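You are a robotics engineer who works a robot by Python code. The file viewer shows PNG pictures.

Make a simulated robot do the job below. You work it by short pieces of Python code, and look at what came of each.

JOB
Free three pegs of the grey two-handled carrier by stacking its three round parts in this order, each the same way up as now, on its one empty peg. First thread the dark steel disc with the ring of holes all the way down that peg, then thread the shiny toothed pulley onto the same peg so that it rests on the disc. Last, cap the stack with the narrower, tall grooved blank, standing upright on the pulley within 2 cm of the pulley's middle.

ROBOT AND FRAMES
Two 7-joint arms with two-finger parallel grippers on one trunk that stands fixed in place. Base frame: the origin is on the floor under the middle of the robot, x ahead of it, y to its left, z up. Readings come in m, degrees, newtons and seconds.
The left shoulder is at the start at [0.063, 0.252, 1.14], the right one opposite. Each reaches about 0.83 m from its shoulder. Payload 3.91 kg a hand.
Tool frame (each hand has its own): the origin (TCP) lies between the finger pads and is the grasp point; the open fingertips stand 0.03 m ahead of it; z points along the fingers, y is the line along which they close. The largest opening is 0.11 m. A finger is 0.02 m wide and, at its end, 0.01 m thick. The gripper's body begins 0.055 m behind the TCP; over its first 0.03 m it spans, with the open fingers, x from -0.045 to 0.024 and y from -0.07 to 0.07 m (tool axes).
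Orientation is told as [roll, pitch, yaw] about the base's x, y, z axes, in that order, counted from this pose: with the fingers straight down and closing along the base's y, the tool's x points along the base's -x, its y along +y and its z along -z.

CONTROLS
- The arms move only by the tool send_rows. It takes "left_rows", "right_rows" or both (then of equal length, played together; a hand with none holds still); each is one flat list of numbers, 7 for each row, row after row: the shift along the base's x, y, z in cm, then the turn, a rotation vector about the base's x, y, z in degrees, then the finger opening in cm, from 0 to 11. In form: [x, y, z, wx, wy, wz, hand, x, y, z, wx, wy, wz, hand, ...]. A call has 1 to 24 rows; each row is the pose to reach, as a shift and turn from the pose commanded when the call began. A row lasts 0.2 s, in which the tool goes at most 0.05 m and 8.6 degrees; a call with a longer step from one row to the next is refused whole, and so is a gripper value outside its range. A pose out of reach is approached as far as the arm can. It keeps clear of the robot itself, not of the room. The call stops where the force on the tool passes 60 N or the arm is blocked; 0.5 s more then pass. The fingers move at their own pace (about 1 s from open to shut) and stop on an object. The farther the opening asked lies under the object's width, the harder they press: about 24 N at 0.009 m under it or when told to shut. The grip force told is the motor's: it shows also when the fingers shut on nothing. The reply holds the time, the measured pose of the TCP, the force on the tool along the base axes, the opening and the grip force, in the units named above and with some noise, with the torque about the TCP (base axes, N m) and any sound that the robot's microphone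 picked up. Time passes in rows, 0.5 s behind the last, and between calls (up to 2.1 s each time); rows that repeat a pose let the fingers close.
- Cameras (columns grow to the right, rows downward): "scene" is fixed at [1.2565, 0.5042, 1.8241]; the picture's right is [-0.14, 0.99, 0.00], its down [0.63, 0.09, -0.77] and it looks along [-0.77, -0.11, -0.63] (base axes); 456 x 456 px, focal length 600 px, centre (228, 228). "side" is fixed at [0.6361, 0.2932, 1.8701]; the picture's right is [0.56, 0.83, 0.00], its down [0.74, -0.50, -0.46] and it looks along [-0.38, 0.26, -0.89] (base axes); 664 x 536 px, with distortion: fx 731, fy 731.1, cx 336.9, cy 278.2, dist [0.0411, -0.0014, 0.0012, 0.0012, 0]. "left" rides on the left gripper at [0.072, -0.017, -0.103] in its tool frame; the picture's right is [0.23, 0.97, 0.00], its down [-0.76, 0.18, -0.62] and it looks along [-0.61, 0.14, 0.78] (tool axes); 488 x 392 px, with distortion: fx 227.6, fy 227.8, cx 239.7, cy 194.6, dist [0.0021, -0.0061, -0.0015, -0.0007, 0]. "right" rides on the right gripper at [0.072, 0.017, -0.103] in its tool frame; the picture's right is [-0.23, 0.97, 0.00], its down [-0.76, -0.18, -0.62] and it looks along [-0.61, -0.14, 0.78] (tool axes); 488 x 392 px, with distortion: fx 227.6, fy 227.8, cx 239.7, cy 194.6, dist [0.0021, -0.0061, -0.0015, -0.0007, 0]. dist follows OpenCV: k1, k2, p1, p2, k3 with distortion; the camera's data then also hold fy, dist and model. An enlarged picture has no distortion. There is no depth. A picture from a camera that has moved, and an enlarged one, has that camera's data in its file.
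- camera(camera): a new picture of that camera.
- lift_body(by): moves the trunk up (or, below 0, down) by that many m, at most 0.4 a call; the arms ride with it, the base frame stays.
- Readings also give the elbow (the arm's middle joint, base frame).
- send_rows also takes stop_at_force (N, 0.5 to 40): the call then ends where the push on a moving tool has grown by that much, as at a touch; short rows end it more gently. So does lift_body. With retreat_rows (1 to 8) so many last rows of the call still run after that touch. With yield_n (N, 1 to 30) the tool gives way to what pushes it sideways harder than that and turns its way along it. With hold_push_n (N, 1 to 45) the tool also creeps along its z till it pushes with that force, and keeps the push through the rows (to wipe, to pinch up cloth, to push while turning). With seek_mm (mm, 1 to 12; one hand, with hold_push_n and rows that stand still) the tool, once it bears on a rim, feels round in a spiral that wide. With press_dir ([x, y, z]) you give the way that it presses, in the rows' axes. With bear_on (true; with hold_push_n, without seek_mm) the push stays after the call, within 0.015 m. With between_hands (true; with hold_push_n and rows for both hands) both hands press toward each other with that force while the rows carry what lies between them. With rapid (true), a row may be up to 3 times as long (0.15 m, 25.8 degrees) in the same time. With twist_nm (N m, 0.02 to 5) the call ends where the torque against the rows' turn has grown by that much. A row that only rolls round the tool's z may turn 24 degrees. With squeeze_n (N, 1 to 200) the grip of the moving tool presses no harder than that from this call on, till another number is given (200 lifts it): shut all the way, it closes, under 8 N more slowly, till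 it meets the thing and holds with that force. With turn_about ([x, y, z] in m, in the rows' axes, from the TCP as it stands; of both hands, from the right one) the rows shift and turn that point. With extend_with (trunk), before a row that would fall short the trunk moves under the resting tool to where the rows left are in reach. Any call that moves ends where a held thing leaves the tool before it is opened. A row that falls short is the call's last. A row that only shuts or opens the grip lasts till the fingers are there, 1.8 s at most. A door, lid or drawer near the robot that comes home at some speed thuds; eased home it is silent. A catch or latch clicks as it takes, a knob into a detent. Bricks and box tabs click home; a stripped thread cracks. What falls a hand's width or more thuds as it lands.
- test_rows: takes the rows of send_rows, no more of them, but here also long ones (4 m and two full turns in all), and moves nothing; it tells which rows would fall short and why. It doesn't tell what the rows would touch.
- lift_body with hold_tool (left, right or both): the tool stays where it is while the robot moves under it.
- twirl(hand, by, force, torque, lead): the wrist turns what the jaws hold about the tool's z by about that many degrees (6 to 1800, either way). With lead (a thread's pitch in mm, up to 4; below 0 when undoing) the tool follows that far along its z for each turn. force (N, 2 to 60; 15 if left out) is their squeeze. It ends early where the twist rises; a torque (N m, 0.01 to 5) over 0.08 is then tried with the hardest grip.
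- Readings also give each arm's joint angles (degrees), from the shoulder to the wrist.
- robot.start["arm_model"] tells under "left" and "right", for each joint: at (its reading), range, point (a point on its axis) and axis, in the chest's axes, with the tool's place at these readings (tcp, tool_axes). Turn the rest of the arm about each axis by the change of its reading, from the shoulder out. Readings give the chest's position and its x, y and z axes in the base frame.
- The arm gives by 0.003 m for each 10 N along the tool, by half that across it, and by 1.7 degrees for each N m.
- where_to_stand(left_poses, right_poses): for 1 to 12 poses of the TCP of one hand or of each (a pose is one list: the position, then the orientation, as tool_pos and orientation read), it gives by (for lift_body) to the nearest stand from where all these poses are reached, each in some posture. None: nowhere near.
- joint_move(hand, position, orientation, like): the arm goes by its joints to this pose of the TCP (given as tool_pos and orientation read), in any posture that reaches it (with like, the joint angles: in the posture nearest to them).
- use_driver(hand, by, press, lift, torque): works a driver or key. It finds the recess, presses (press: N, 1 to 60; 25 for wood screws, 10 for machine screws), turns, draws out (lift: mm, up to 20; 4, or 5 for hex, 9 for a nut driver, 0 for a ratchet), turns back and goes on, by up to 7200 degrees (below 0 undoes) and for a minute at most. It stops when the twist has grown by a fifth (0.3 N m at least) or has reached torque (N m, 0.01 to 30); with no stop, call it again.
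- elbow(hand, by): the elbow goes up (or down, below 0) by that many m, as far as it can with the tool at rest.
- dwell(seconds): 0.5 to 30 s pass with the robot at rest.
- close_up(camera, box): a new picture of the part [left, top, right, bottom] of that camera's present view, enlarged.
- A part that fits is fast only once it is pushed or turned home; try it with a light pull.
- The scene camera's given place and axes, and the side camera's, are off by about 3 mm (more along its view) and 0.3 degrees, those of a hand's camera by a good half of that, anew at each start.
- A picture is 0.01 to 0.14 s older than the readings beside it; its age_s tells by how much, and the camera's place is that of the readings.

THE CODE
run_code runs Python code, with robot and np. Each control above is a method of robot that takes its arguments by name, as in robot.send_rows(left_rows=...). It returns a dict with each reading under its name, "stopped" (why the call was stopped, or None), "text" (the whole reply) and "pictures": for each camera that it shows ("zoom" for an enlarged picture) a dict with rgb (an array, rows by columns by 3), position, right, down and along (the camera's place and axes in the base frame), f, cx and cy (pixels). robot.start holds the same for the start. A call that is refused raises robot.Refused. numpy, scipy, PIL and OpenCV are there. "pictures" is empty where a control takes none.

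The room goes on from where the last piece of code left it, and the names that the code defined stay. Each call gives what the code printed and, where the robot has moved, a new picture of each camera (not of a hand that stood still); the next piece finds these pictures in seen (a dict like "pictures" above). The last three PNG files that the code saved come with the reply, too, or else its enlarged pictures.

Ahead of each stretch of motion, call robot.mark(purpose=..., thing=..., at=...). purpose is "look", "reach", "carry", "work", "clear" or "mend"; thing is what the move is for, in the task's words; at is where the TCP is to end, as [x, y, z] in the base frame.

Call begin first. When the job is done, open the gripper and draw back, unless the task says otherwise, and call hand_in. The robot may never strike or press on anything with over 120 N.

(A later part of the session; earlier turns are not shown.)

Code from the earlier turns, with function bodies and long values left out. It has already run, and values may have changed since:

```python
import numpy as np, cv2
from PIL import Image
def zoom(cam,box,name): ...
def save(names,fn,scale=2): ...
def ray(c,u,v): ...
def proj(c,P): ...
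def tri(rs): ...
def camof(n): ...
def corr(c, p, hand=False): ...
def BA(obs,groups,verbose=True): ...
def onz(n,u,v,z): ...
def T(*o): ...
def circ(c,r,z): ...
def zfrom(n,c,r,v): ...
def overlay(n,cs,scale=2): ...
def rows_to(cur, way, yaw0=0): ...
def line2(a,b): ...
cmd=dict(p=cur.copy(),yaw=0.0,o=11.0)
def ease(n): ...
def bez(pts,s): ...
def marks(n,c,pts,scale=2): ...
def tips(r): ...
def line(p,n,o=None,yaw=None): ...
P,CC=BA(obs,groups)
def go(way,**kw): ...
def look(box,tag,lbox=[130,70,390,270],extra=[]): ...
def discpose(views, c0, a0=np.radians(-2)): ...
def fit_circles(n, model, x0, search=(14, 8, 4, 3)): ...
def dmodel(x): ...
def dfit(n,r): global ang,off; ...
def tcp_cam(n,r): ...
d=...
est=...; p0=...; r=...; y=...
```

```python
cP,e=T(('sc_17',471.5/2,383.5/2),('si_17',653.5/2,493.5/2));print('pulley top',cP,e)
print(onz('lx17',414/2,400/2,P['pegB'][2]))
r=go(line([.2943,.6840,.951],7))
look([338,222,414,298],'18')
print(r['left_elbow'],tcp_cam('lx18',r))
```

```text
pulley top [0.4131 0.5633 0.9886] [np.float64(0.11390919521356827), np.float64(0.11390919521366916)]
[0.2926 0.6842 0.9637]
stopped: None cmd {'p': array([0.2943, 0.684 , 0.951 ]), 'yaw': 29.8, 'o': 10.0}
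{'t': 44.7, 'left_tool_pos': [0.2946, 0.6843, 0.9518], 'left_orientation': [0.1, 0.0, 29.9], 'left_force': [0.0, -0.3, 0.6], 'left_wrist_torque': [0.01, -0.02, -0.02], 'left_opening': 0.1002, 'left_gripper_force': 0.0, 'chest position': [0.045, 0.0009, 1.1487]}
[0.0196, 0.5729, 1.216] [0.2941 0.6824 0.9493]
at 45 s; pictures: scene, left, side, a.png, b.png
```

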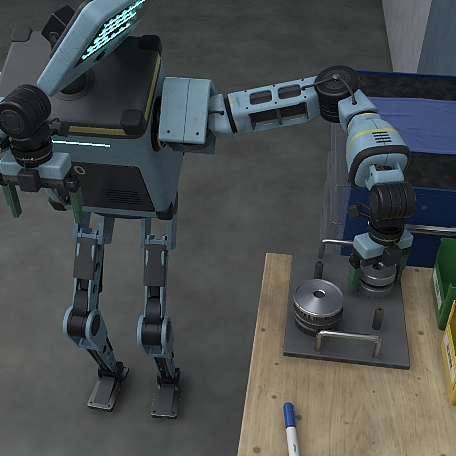

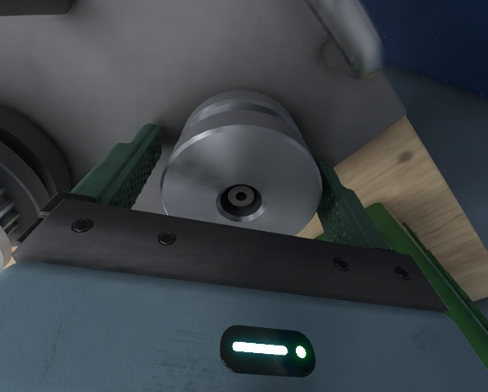

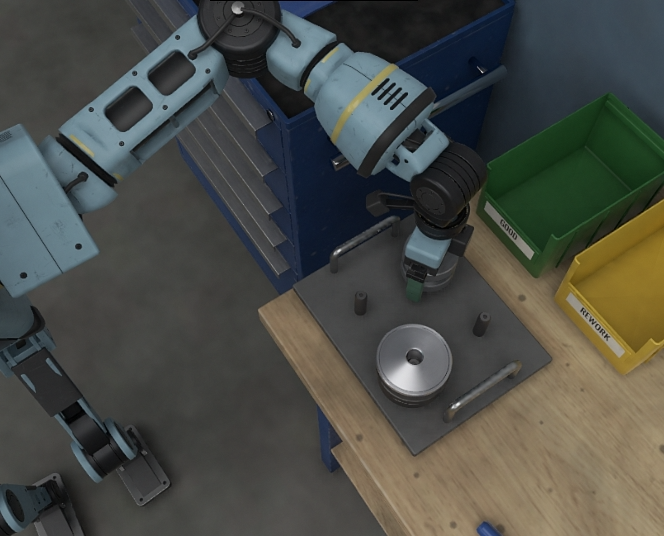

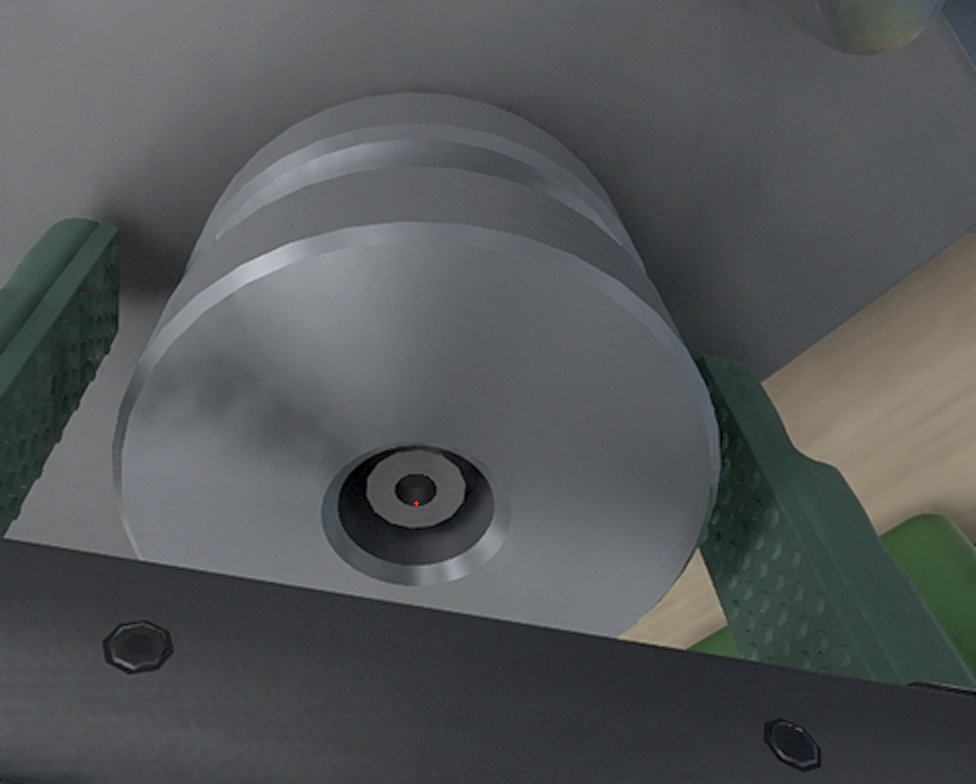

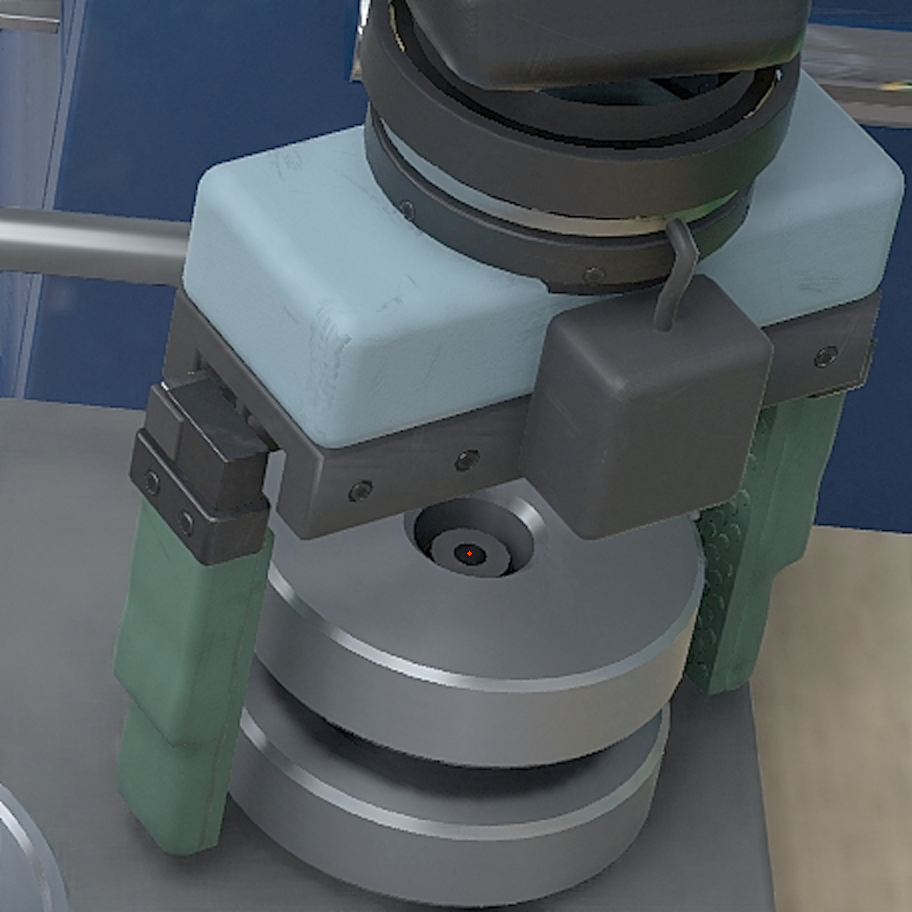

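```python
r=go([(cmd['p'],cmd['yaw'],0)])
assert .074<r['left_opening']<.082
robot.mark(purpose='carry',thing='tall grooved blank',at=[.4135,.5635,1.026])
r=go(line(cmd['p']+[0,0,.030],10))
look([338,212,414,288],'19')
print(tcp_cam('lx19',r))
```

```text
stopped: None cmd {'p': array([0.2943, 0.684 , 0.951 ]), 'yaw': 29.8, 'o': 0.0}
{'t': 45.8, 'left_tool_pos': [0.2946, 0.6842, 0.9519], 'left_orientation': [0.1, 0.0, 29.8], 'left_force': [-1.6, -0.2, 0.6], 'left_mean force': [0.24, 0.05, 0.02], 'left_wrist_torque': [-0.07, -0.16, -0.05], 'left_opening': 0.0789, 'left_gripper_force': 23.8, 'chest position': [0.045, 0.0009, 1.1487]}
stopped: None cmd {'p': array([0.2943, 0.684 , 0.981 ]), 'yaw': 29.8, 'o': 0.0}
{'t': 48.0, 'left_tool_pos': [0.2954, 0.6855, 0.9799], 'left_orientation': [0.1, 0.0, 29.9], 'left_force': [0.1, -0.6, -5.8], 'left_wrist_torque': [0.02, 0.02, 0.01], 'left_opening': 0.0789, 'left_gripper_force': 24.0, 'chest position': [0.0452, 0.0014, 1.1487]}
[0.2964 0.6832 0.9801]
at 48 s; pictures: scene, left, side, a.png, b.png
```

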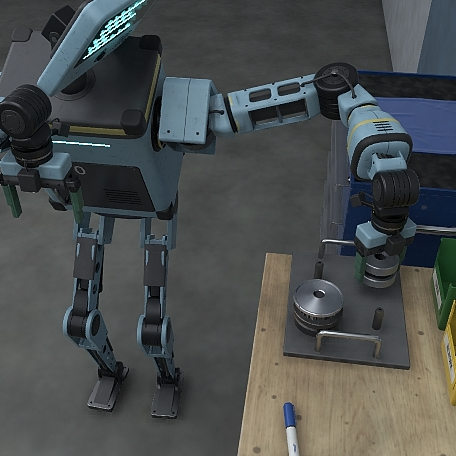

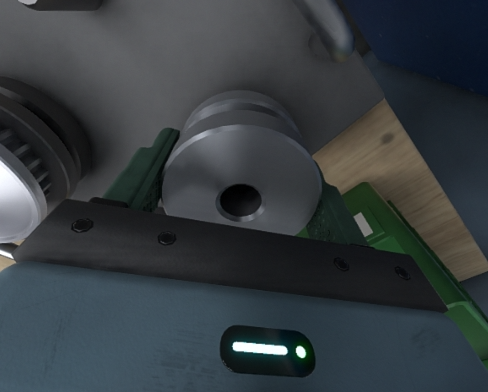

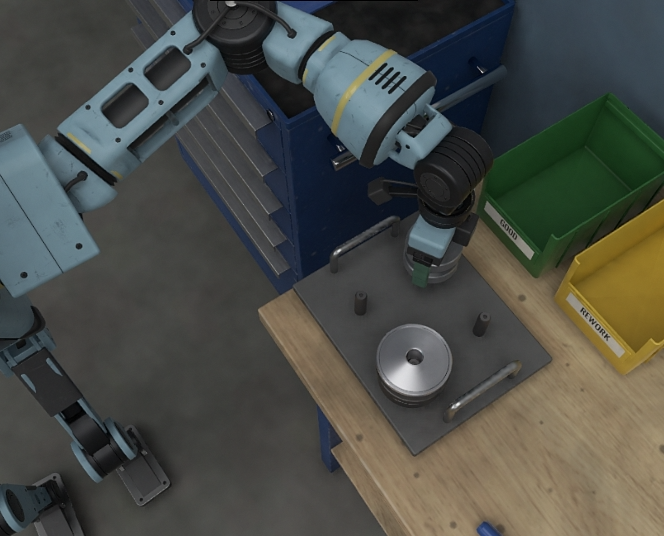

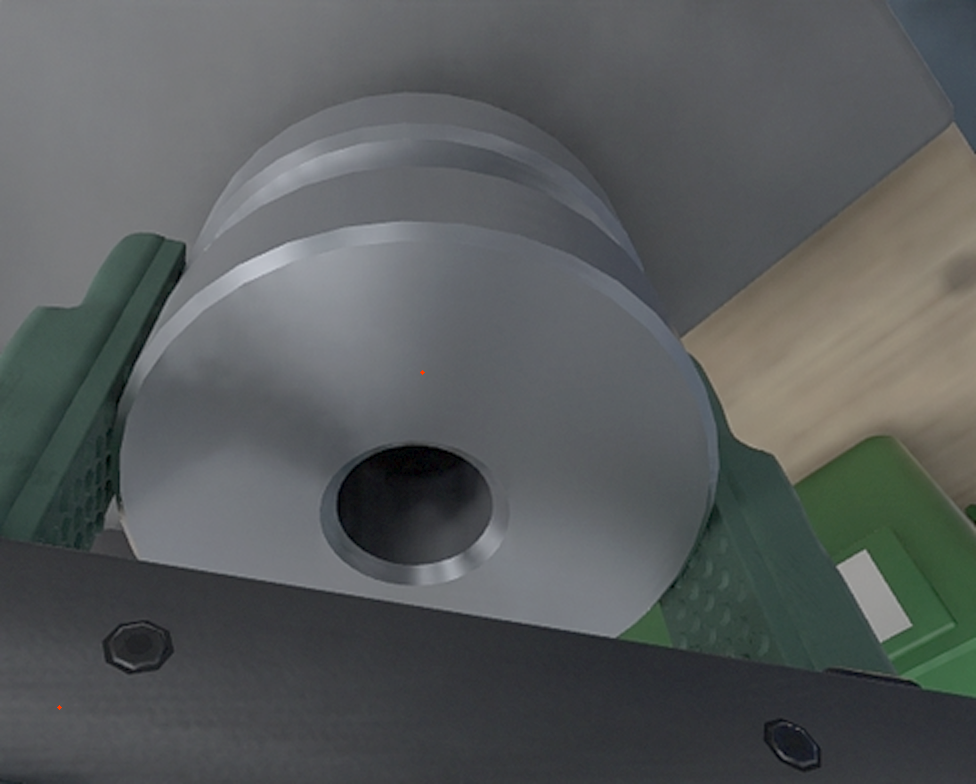

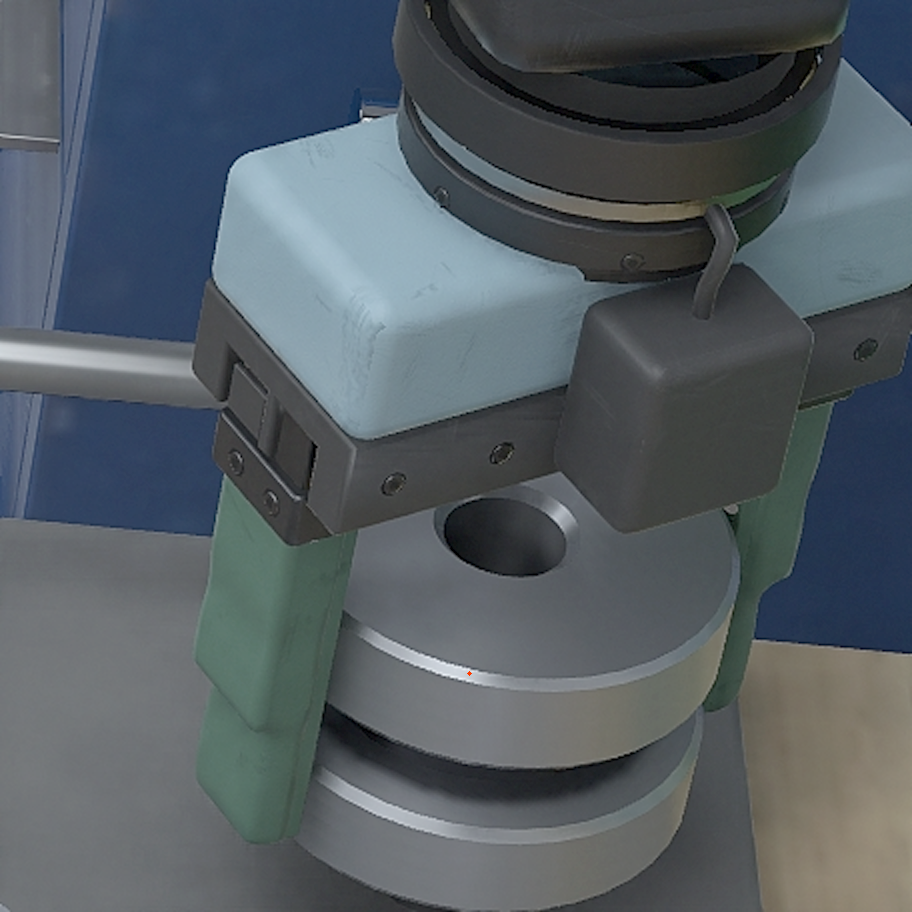

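```python
p0=cmd['p'].copy();y=cmd['yaw'];p1=np.array([.4137,.5633,1.037])
way=[p0+[-.0005,0,d] for d in (.004,.013,.025,.038)]
for f,z in [(.015,1.032),(.07,1.043),(.17,1.050),(.31,1.054),(.47,1.056),(.63,1.056),(.77,1.055),(.89,1.052),(.96,1.047),(.995,1.041),(1,1.037)]:
    q=p0+(p1-p0)*f;q[2]=z;way.append(q)
r=go([(p,y,0) for p in way])
look([282,242,358,318],'20')
zoom('side',[360,305,471,395],'si_20')
est=(tcp_cam('lx20',r)+r['left_tool_pos'])/2;print(est)
Image.fromarray(overlay('si_20',[(cP,.0394,est[2]+.0163)])).save('c.png')
Image.fromarray(overlay('sc_20',[(cP,.0394,est[2]+.0163),(cP,.0394,est[2]-.0354)])).save('b.png')
```

```text
stopped: None cmd {'p': array([0.4137, 0.5633, 1.037 ]), 'yaw': 29.8, 'o': 0.0}
{'t': 51.4, 'left_tool_pos': [0.4162, 0.5634, 1.0363], 'left_orientation': [0.1, 0.0, 29.8], 'left_force': [-0.2, -0.4, -6.6], 'left_wrist_torque': [0.01, 0.03, 0.01], 'left_opening': 0.0789, 'left_gripper_force': 24.0, 'chest position': [0.0453, 0.0013, 1.1485]}
[0.416  0.5631 1.036 ]
at 51 s; pictures: scene, left, side, a.png, c.png, b.png
```

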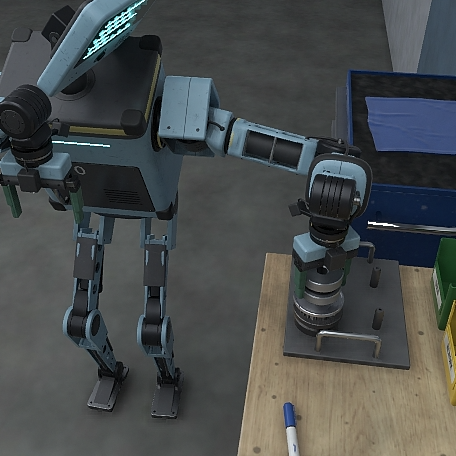

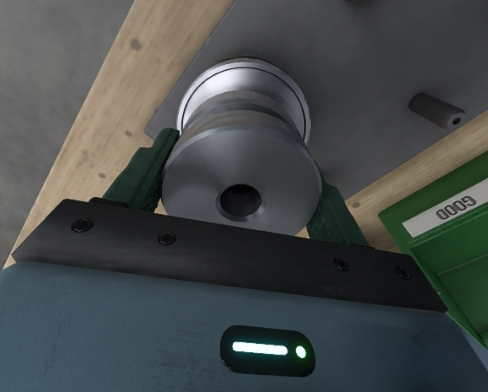

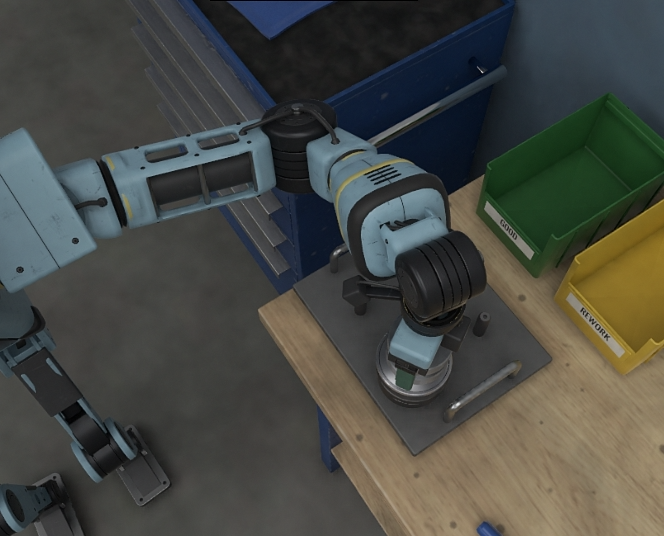

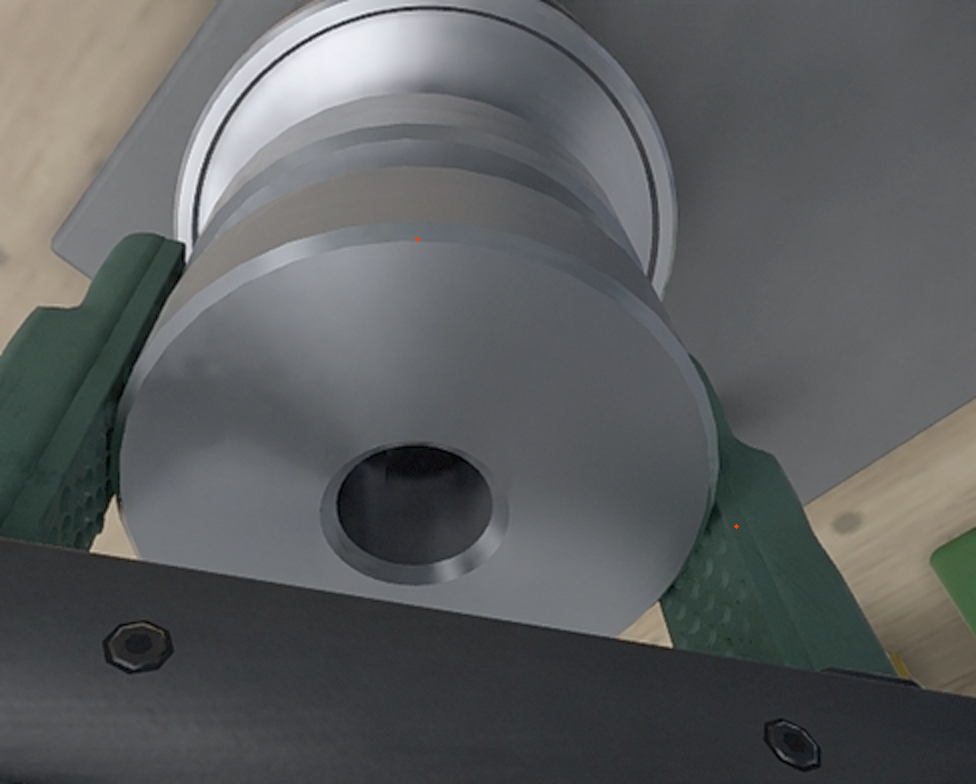

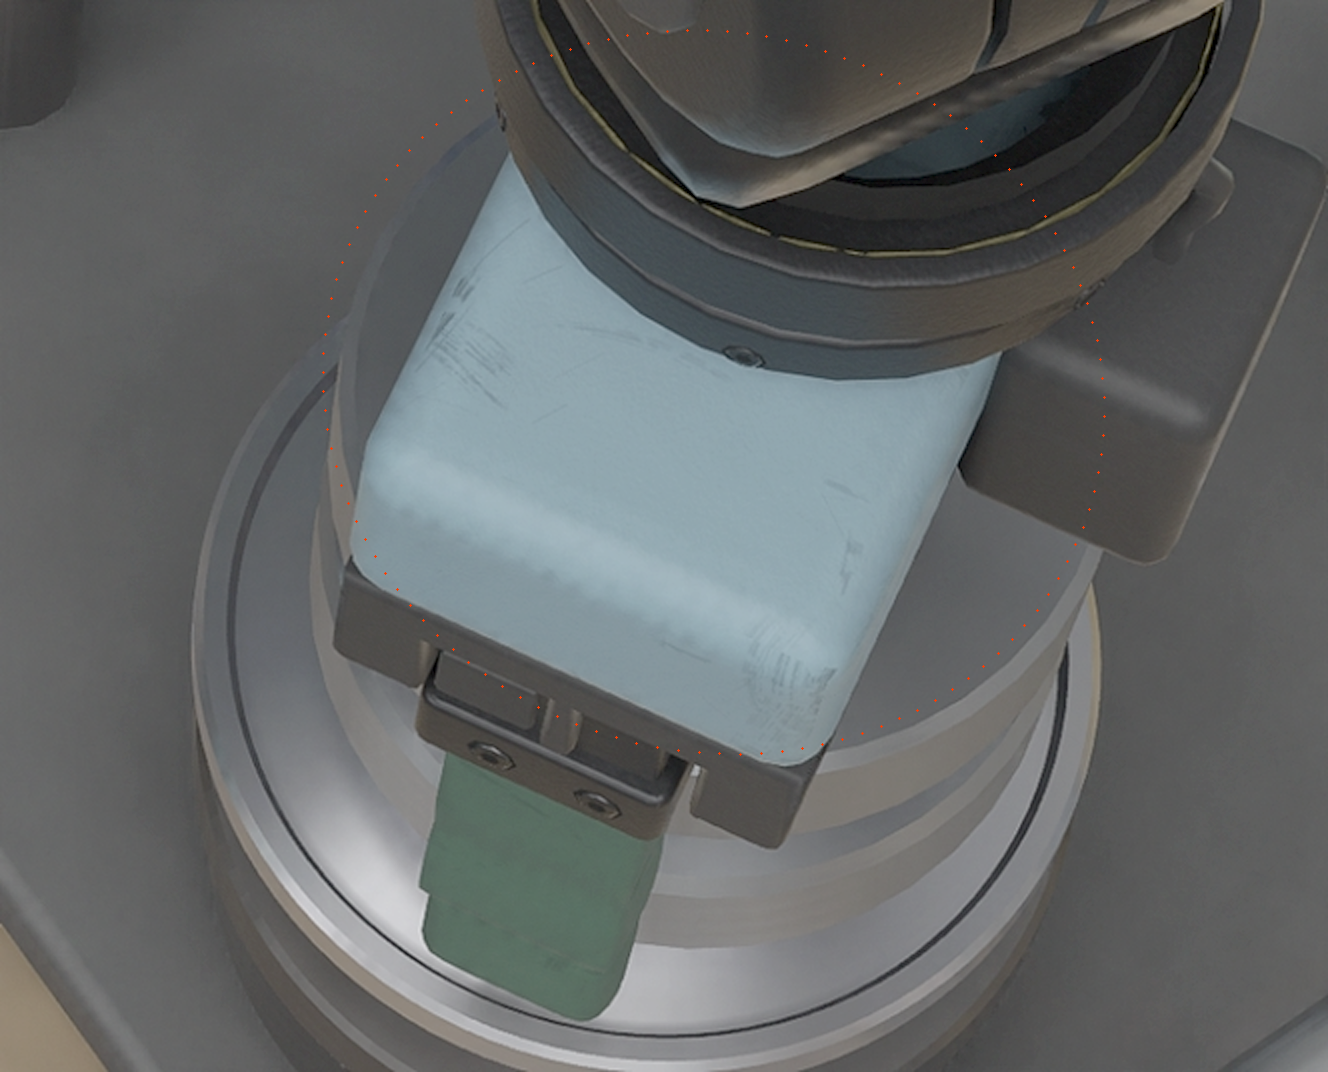

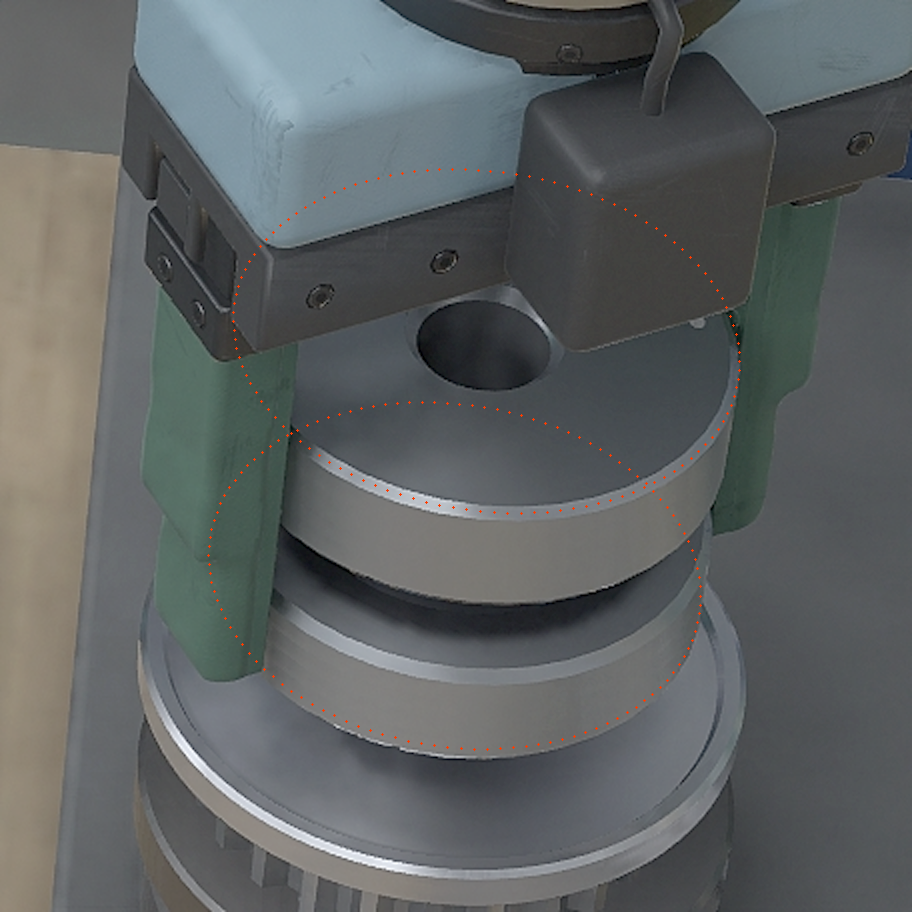

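```python
p0=cmd['p'].copy()
r=go([(p0+np.array([-.0016,0,0])*min(1,(i+1)/2)+[0,0,-.013*s],cmd['yaw'],0) for i,s in enumerate(ease(8))],stop_at_force=6)
look([282,242,358,318],'21')
zoom('side',[360,305,471,395],'si_21')
est=(tcp_cam('lx21',r)+r['left_tool_pos'])/2;print(est)
Image.fromarray(overlay('si_21',[(cP,.0394,cP[2]+.0541)])).save('c.png')
Image.fromarray(overlay('sc_21',[(cP,.0394,cP[2]+.0541),(cP,.0394,cP[2]+.0024)])).save('b.png')
```

```text
stopped: stopped in row 8 (left hand): the force on the tool changed by as much as was asked; the commanded pose now lies on the row's line, as far along as the tool got cmd {'p': array([0.4137, 0.5643, 1.0262]), 'yaw': 29.8, 'o': 0.0}
{'t': 53.8, 'left_tool_pos': [0.4137, 0.5643, 1.0262], 'left_orientation': [0.1, 0.1, 29.8], 'left_force': [0.4, 0.7, -4.7], 'left_wrist_torque': [0.02, 0.0, 0.01], 'left_opening': 0.0789, 'left_gripper_force': 23.8, 'chest position': [0.0453, 0.0012, 1.1485], 'stopped in row 8 (left hand)': "the force on the tool changed by as much as was asked; the commanded pose now lies on the row's line, as far along as the tool got"}
[0.4133 0.5643 1.0257]
at 54 s; pictures: scene, left, side, a.png, c.png, b.png
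```

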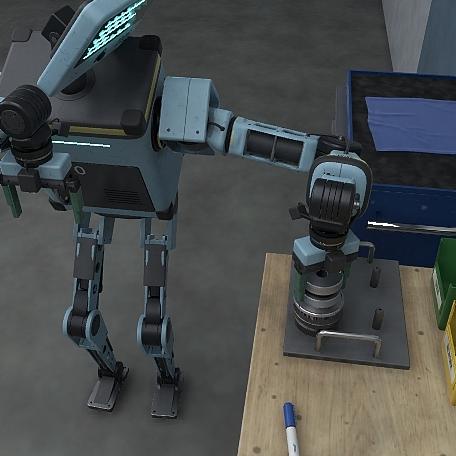

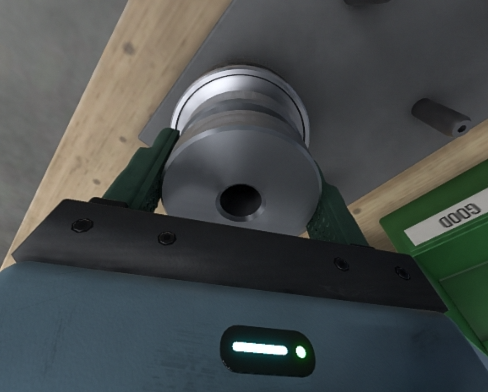

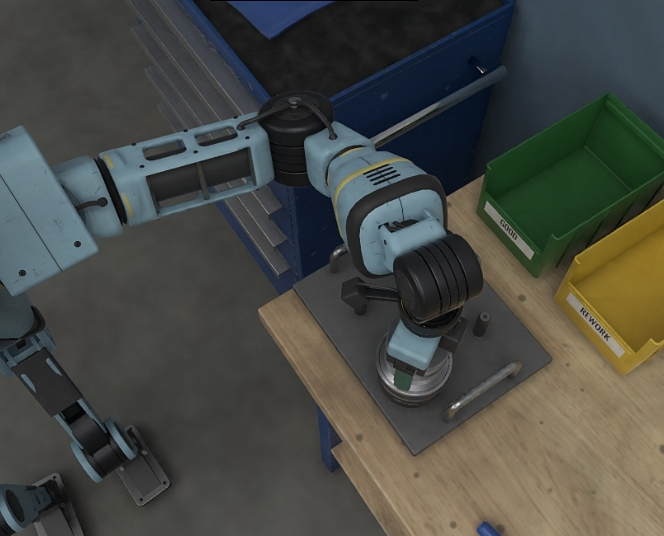

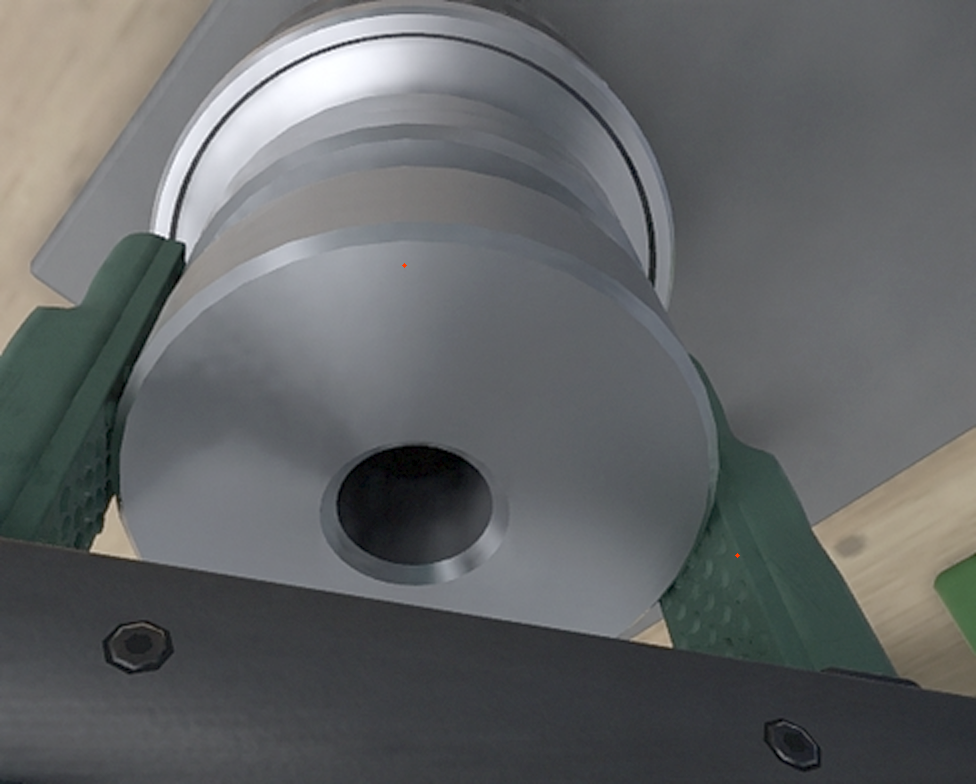

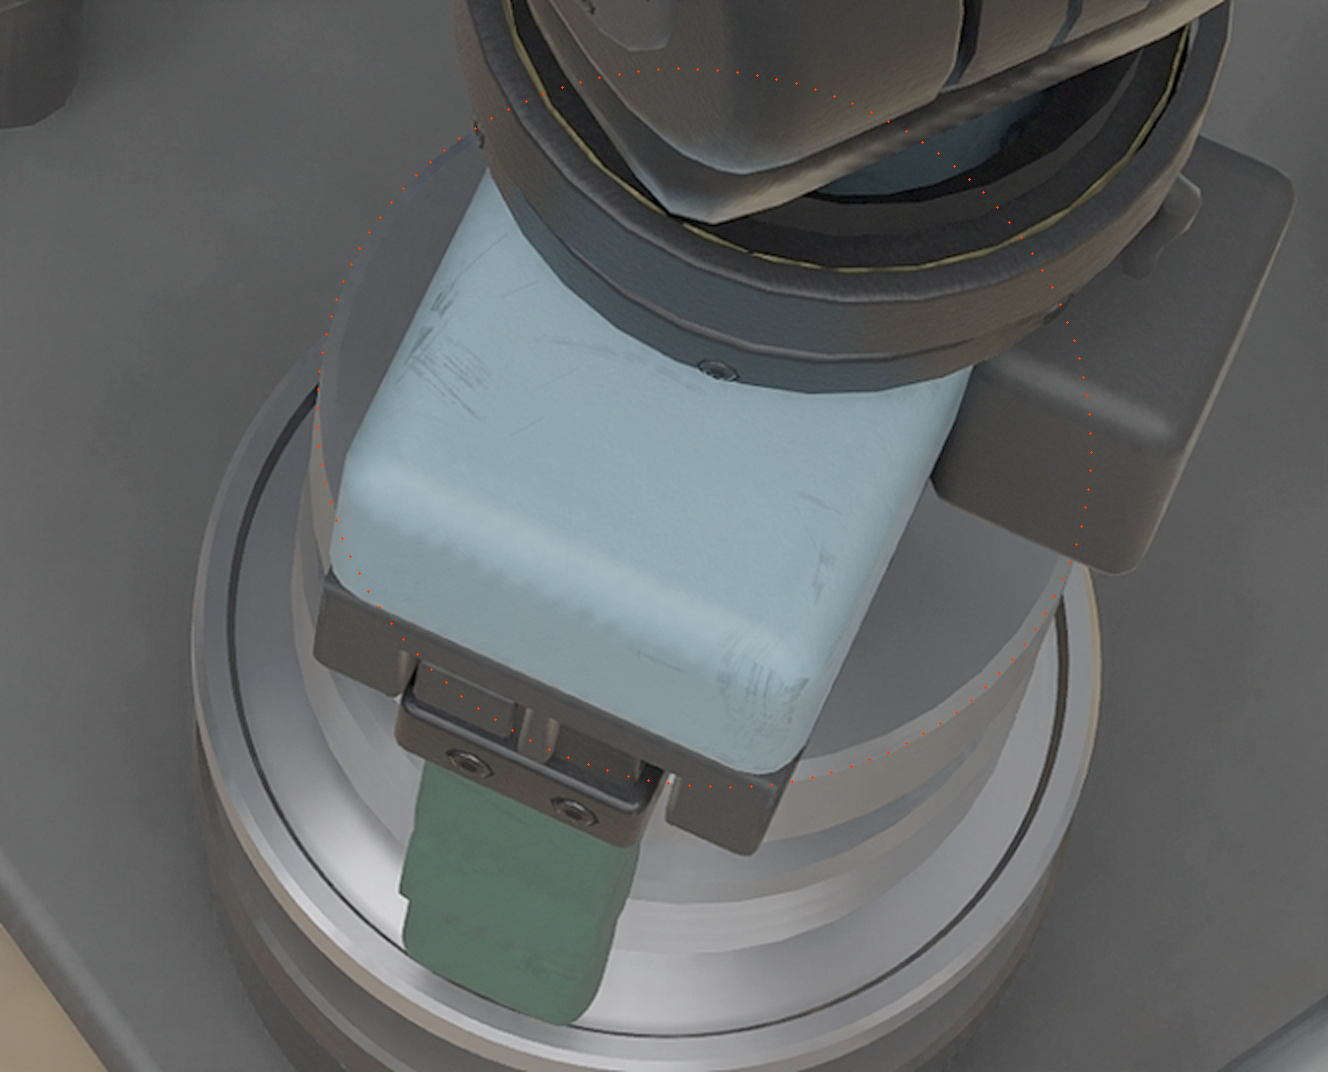

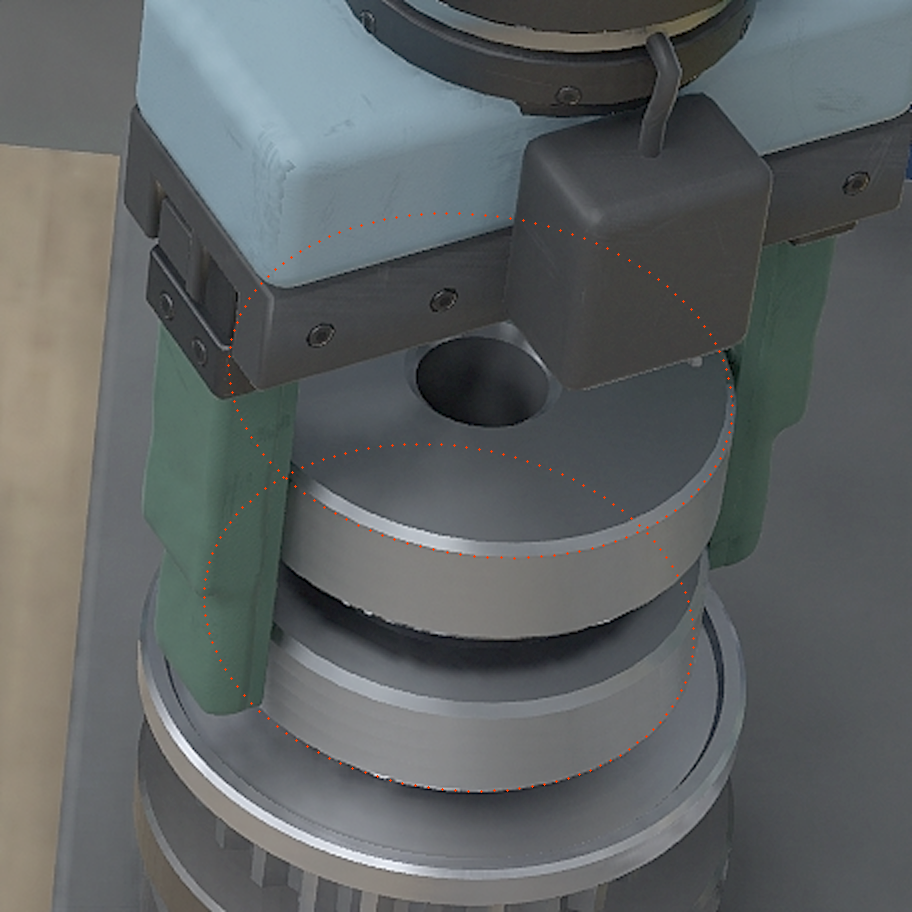

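```python
robot.mark(purpose='clear',thing='tall grooved blank',at=[.35,.51,1.17])
p0=cmd['p'].copy();y=cmd['yaw']
r=go([(p0,y,11)])
if r['left_opening']>.108 and np.linalg.norm(r['left_force'])<2.5:
    p1=np.array([.35,.51,1.17])
    way=[p0+[0,0,d] for d in (.005,.018,.037,.058,.080)]
    for f,z in [(.1,1.127),(.35,1.146),(.65,1.160),(.9,1.168),(1,1.17)]:
        q=p0+(p1-p0)*f;q[2]=z;way.append(q)
    r=go([(p,y,11) for p in way])
zoom('scene',[272,245,372,345],'sc_22');zoom('side',[350,305,481,411],'si_22')
Image.fromarray(overlay('si_22',[(cP,.0394,cP[2]+.0541)])).save('c.png')
Image.fromarray(overlay('sc_22',[(cP,.0394,cP[2]+.0541),(cP,.0492,cP[2]-.007),(P['pegE'],.0488,.9526)])).save('b.png')
```

```text
stopped: None cmd {'p': array([0.4137, 0.5643, 1.0262]), 'yaw': 29.8, 'o': 11.0}
{'t': 54.6, 'left_tool_pos': [0.4137, 0.5643, 1.0264], 'left_orientation': [0.1, 0.0, 29.9], 'left_force': [-0.6, -0.5, 0.5], 'left_mean force': [-0.3, -0.02, -1.51], 'left_wrist_torque': [-0.02, -0.01, -0.01], 'left_opening': 0.1102, 'left_gripper_force': 0.0, 'chest position': [0.045, 0.0009, 1.1486]}
stopped: None cmd {'p': array([0.35, 0.51, 1.17]), 'yaw': 29.8, 'o': 11.0}
{'t': 57.0, 'left_tool_pos': [0.3982, 0.5481, 1.1381], 'left_orientation': [0.1, 0.1, 29.8], 'left_force': [0.3, 0.2, 0.9], 'left_wrist_torque': [-0.02, 0.03, 0.0], 'left_opening': 0.1102, 'left_gripper_force': 0.0, 'left hand out of reach, approached as far as the arm can': 'row 7 (row 7: joint 1, 6 at its end (1 is at the shoulder); short by 0.011 m and 0.0 degrees)', 'chest position': [0.0458, -0.0001, 1.1472]}
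at 57 s; pictures: scene, left, side, c.png, b.png
```

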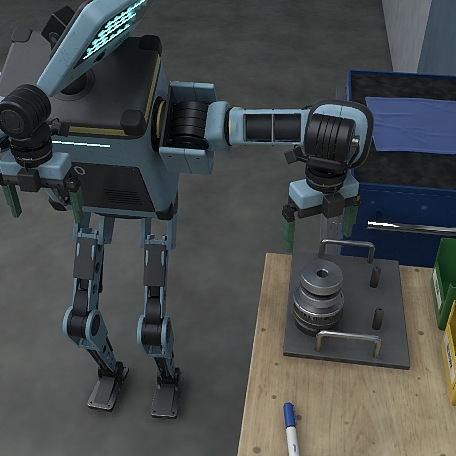

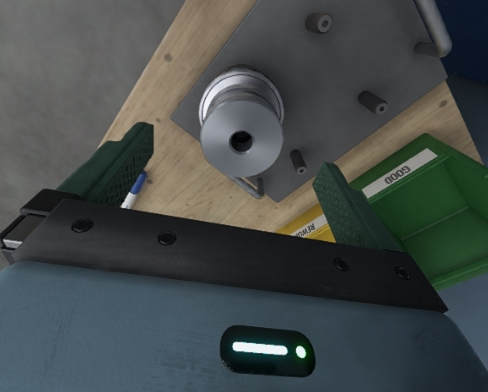

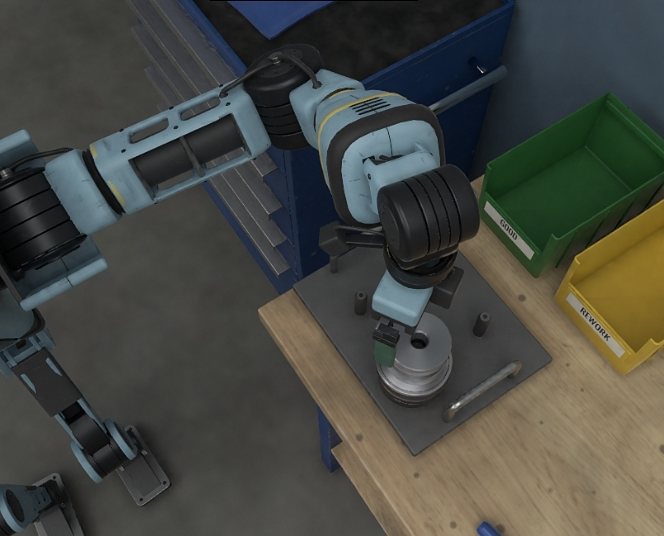

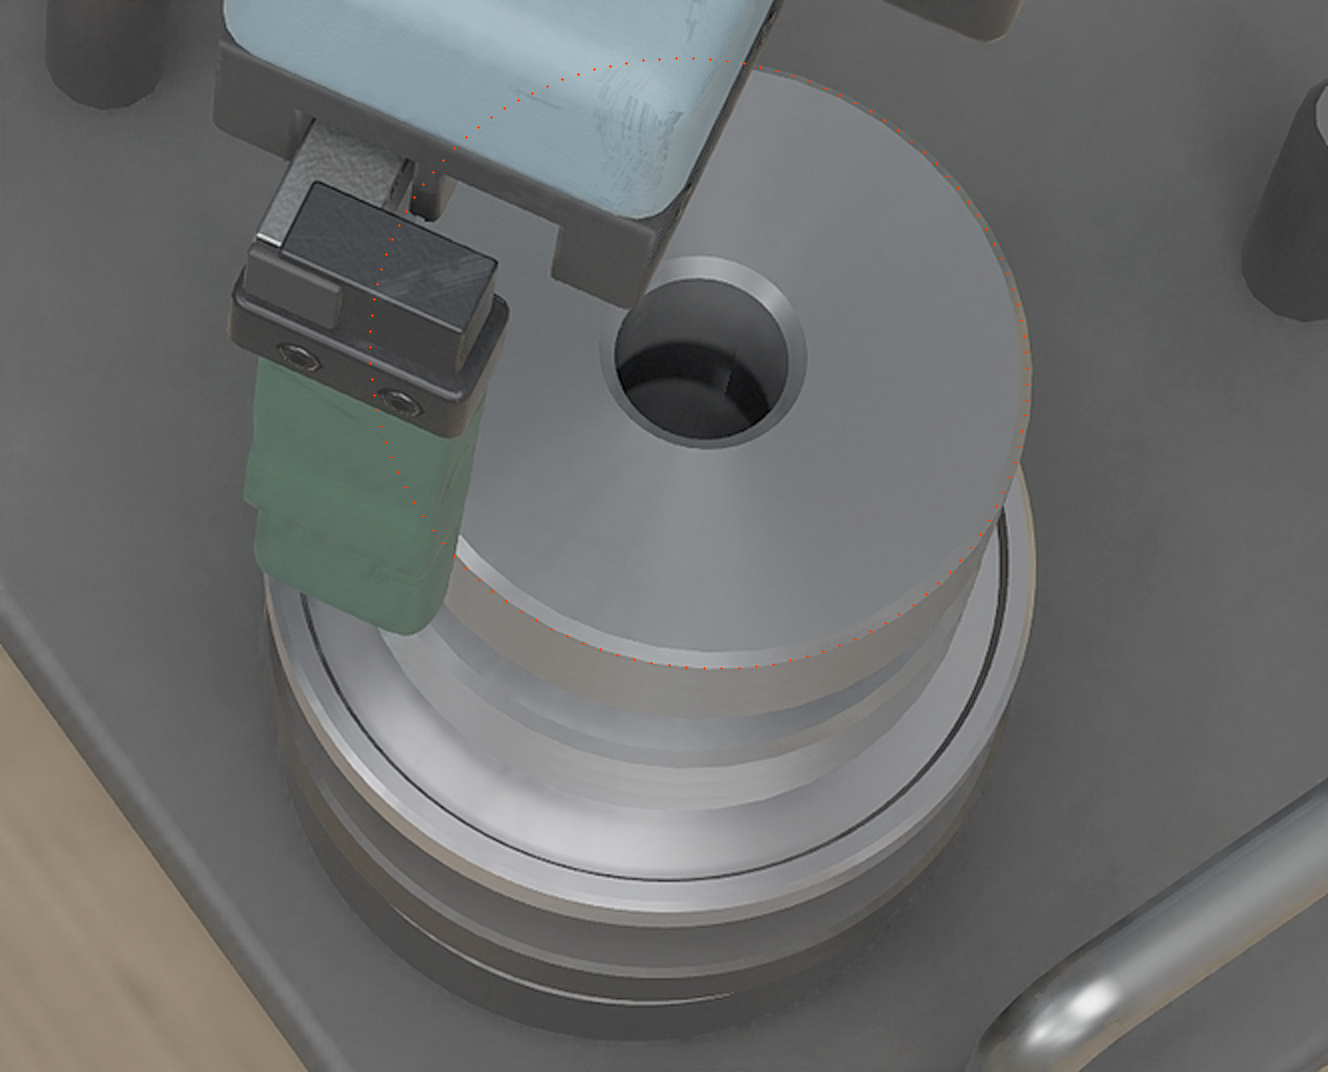

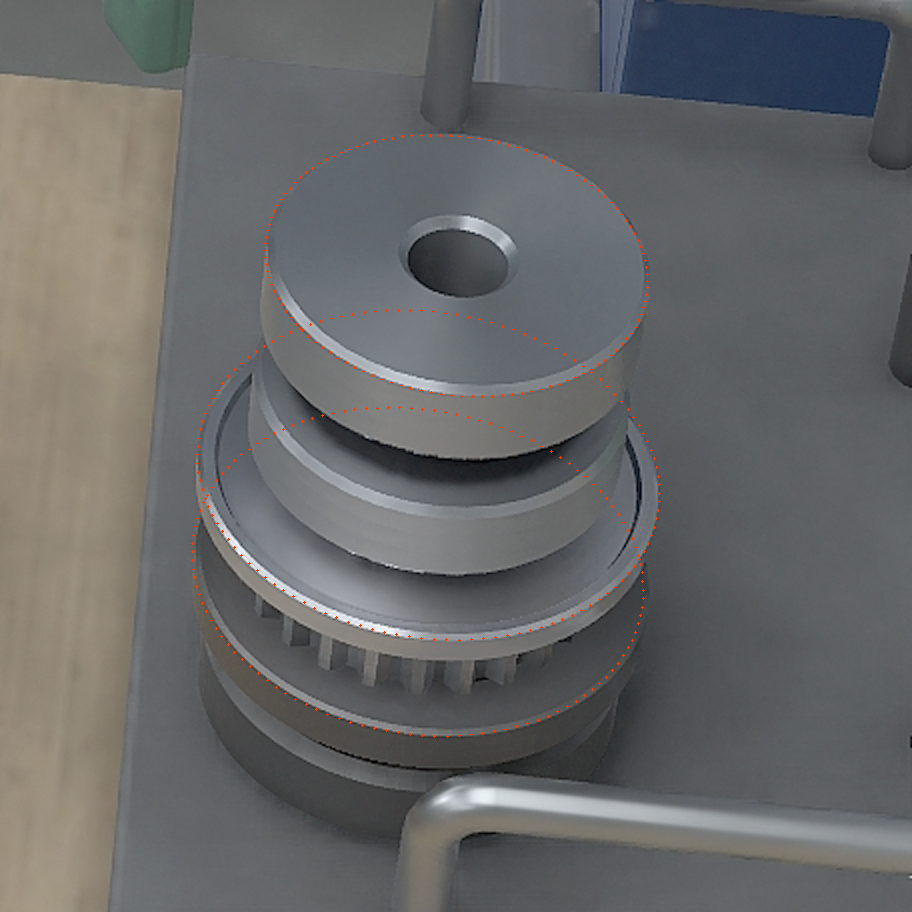

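Request:
hand_in()

```text
Handed in.
```

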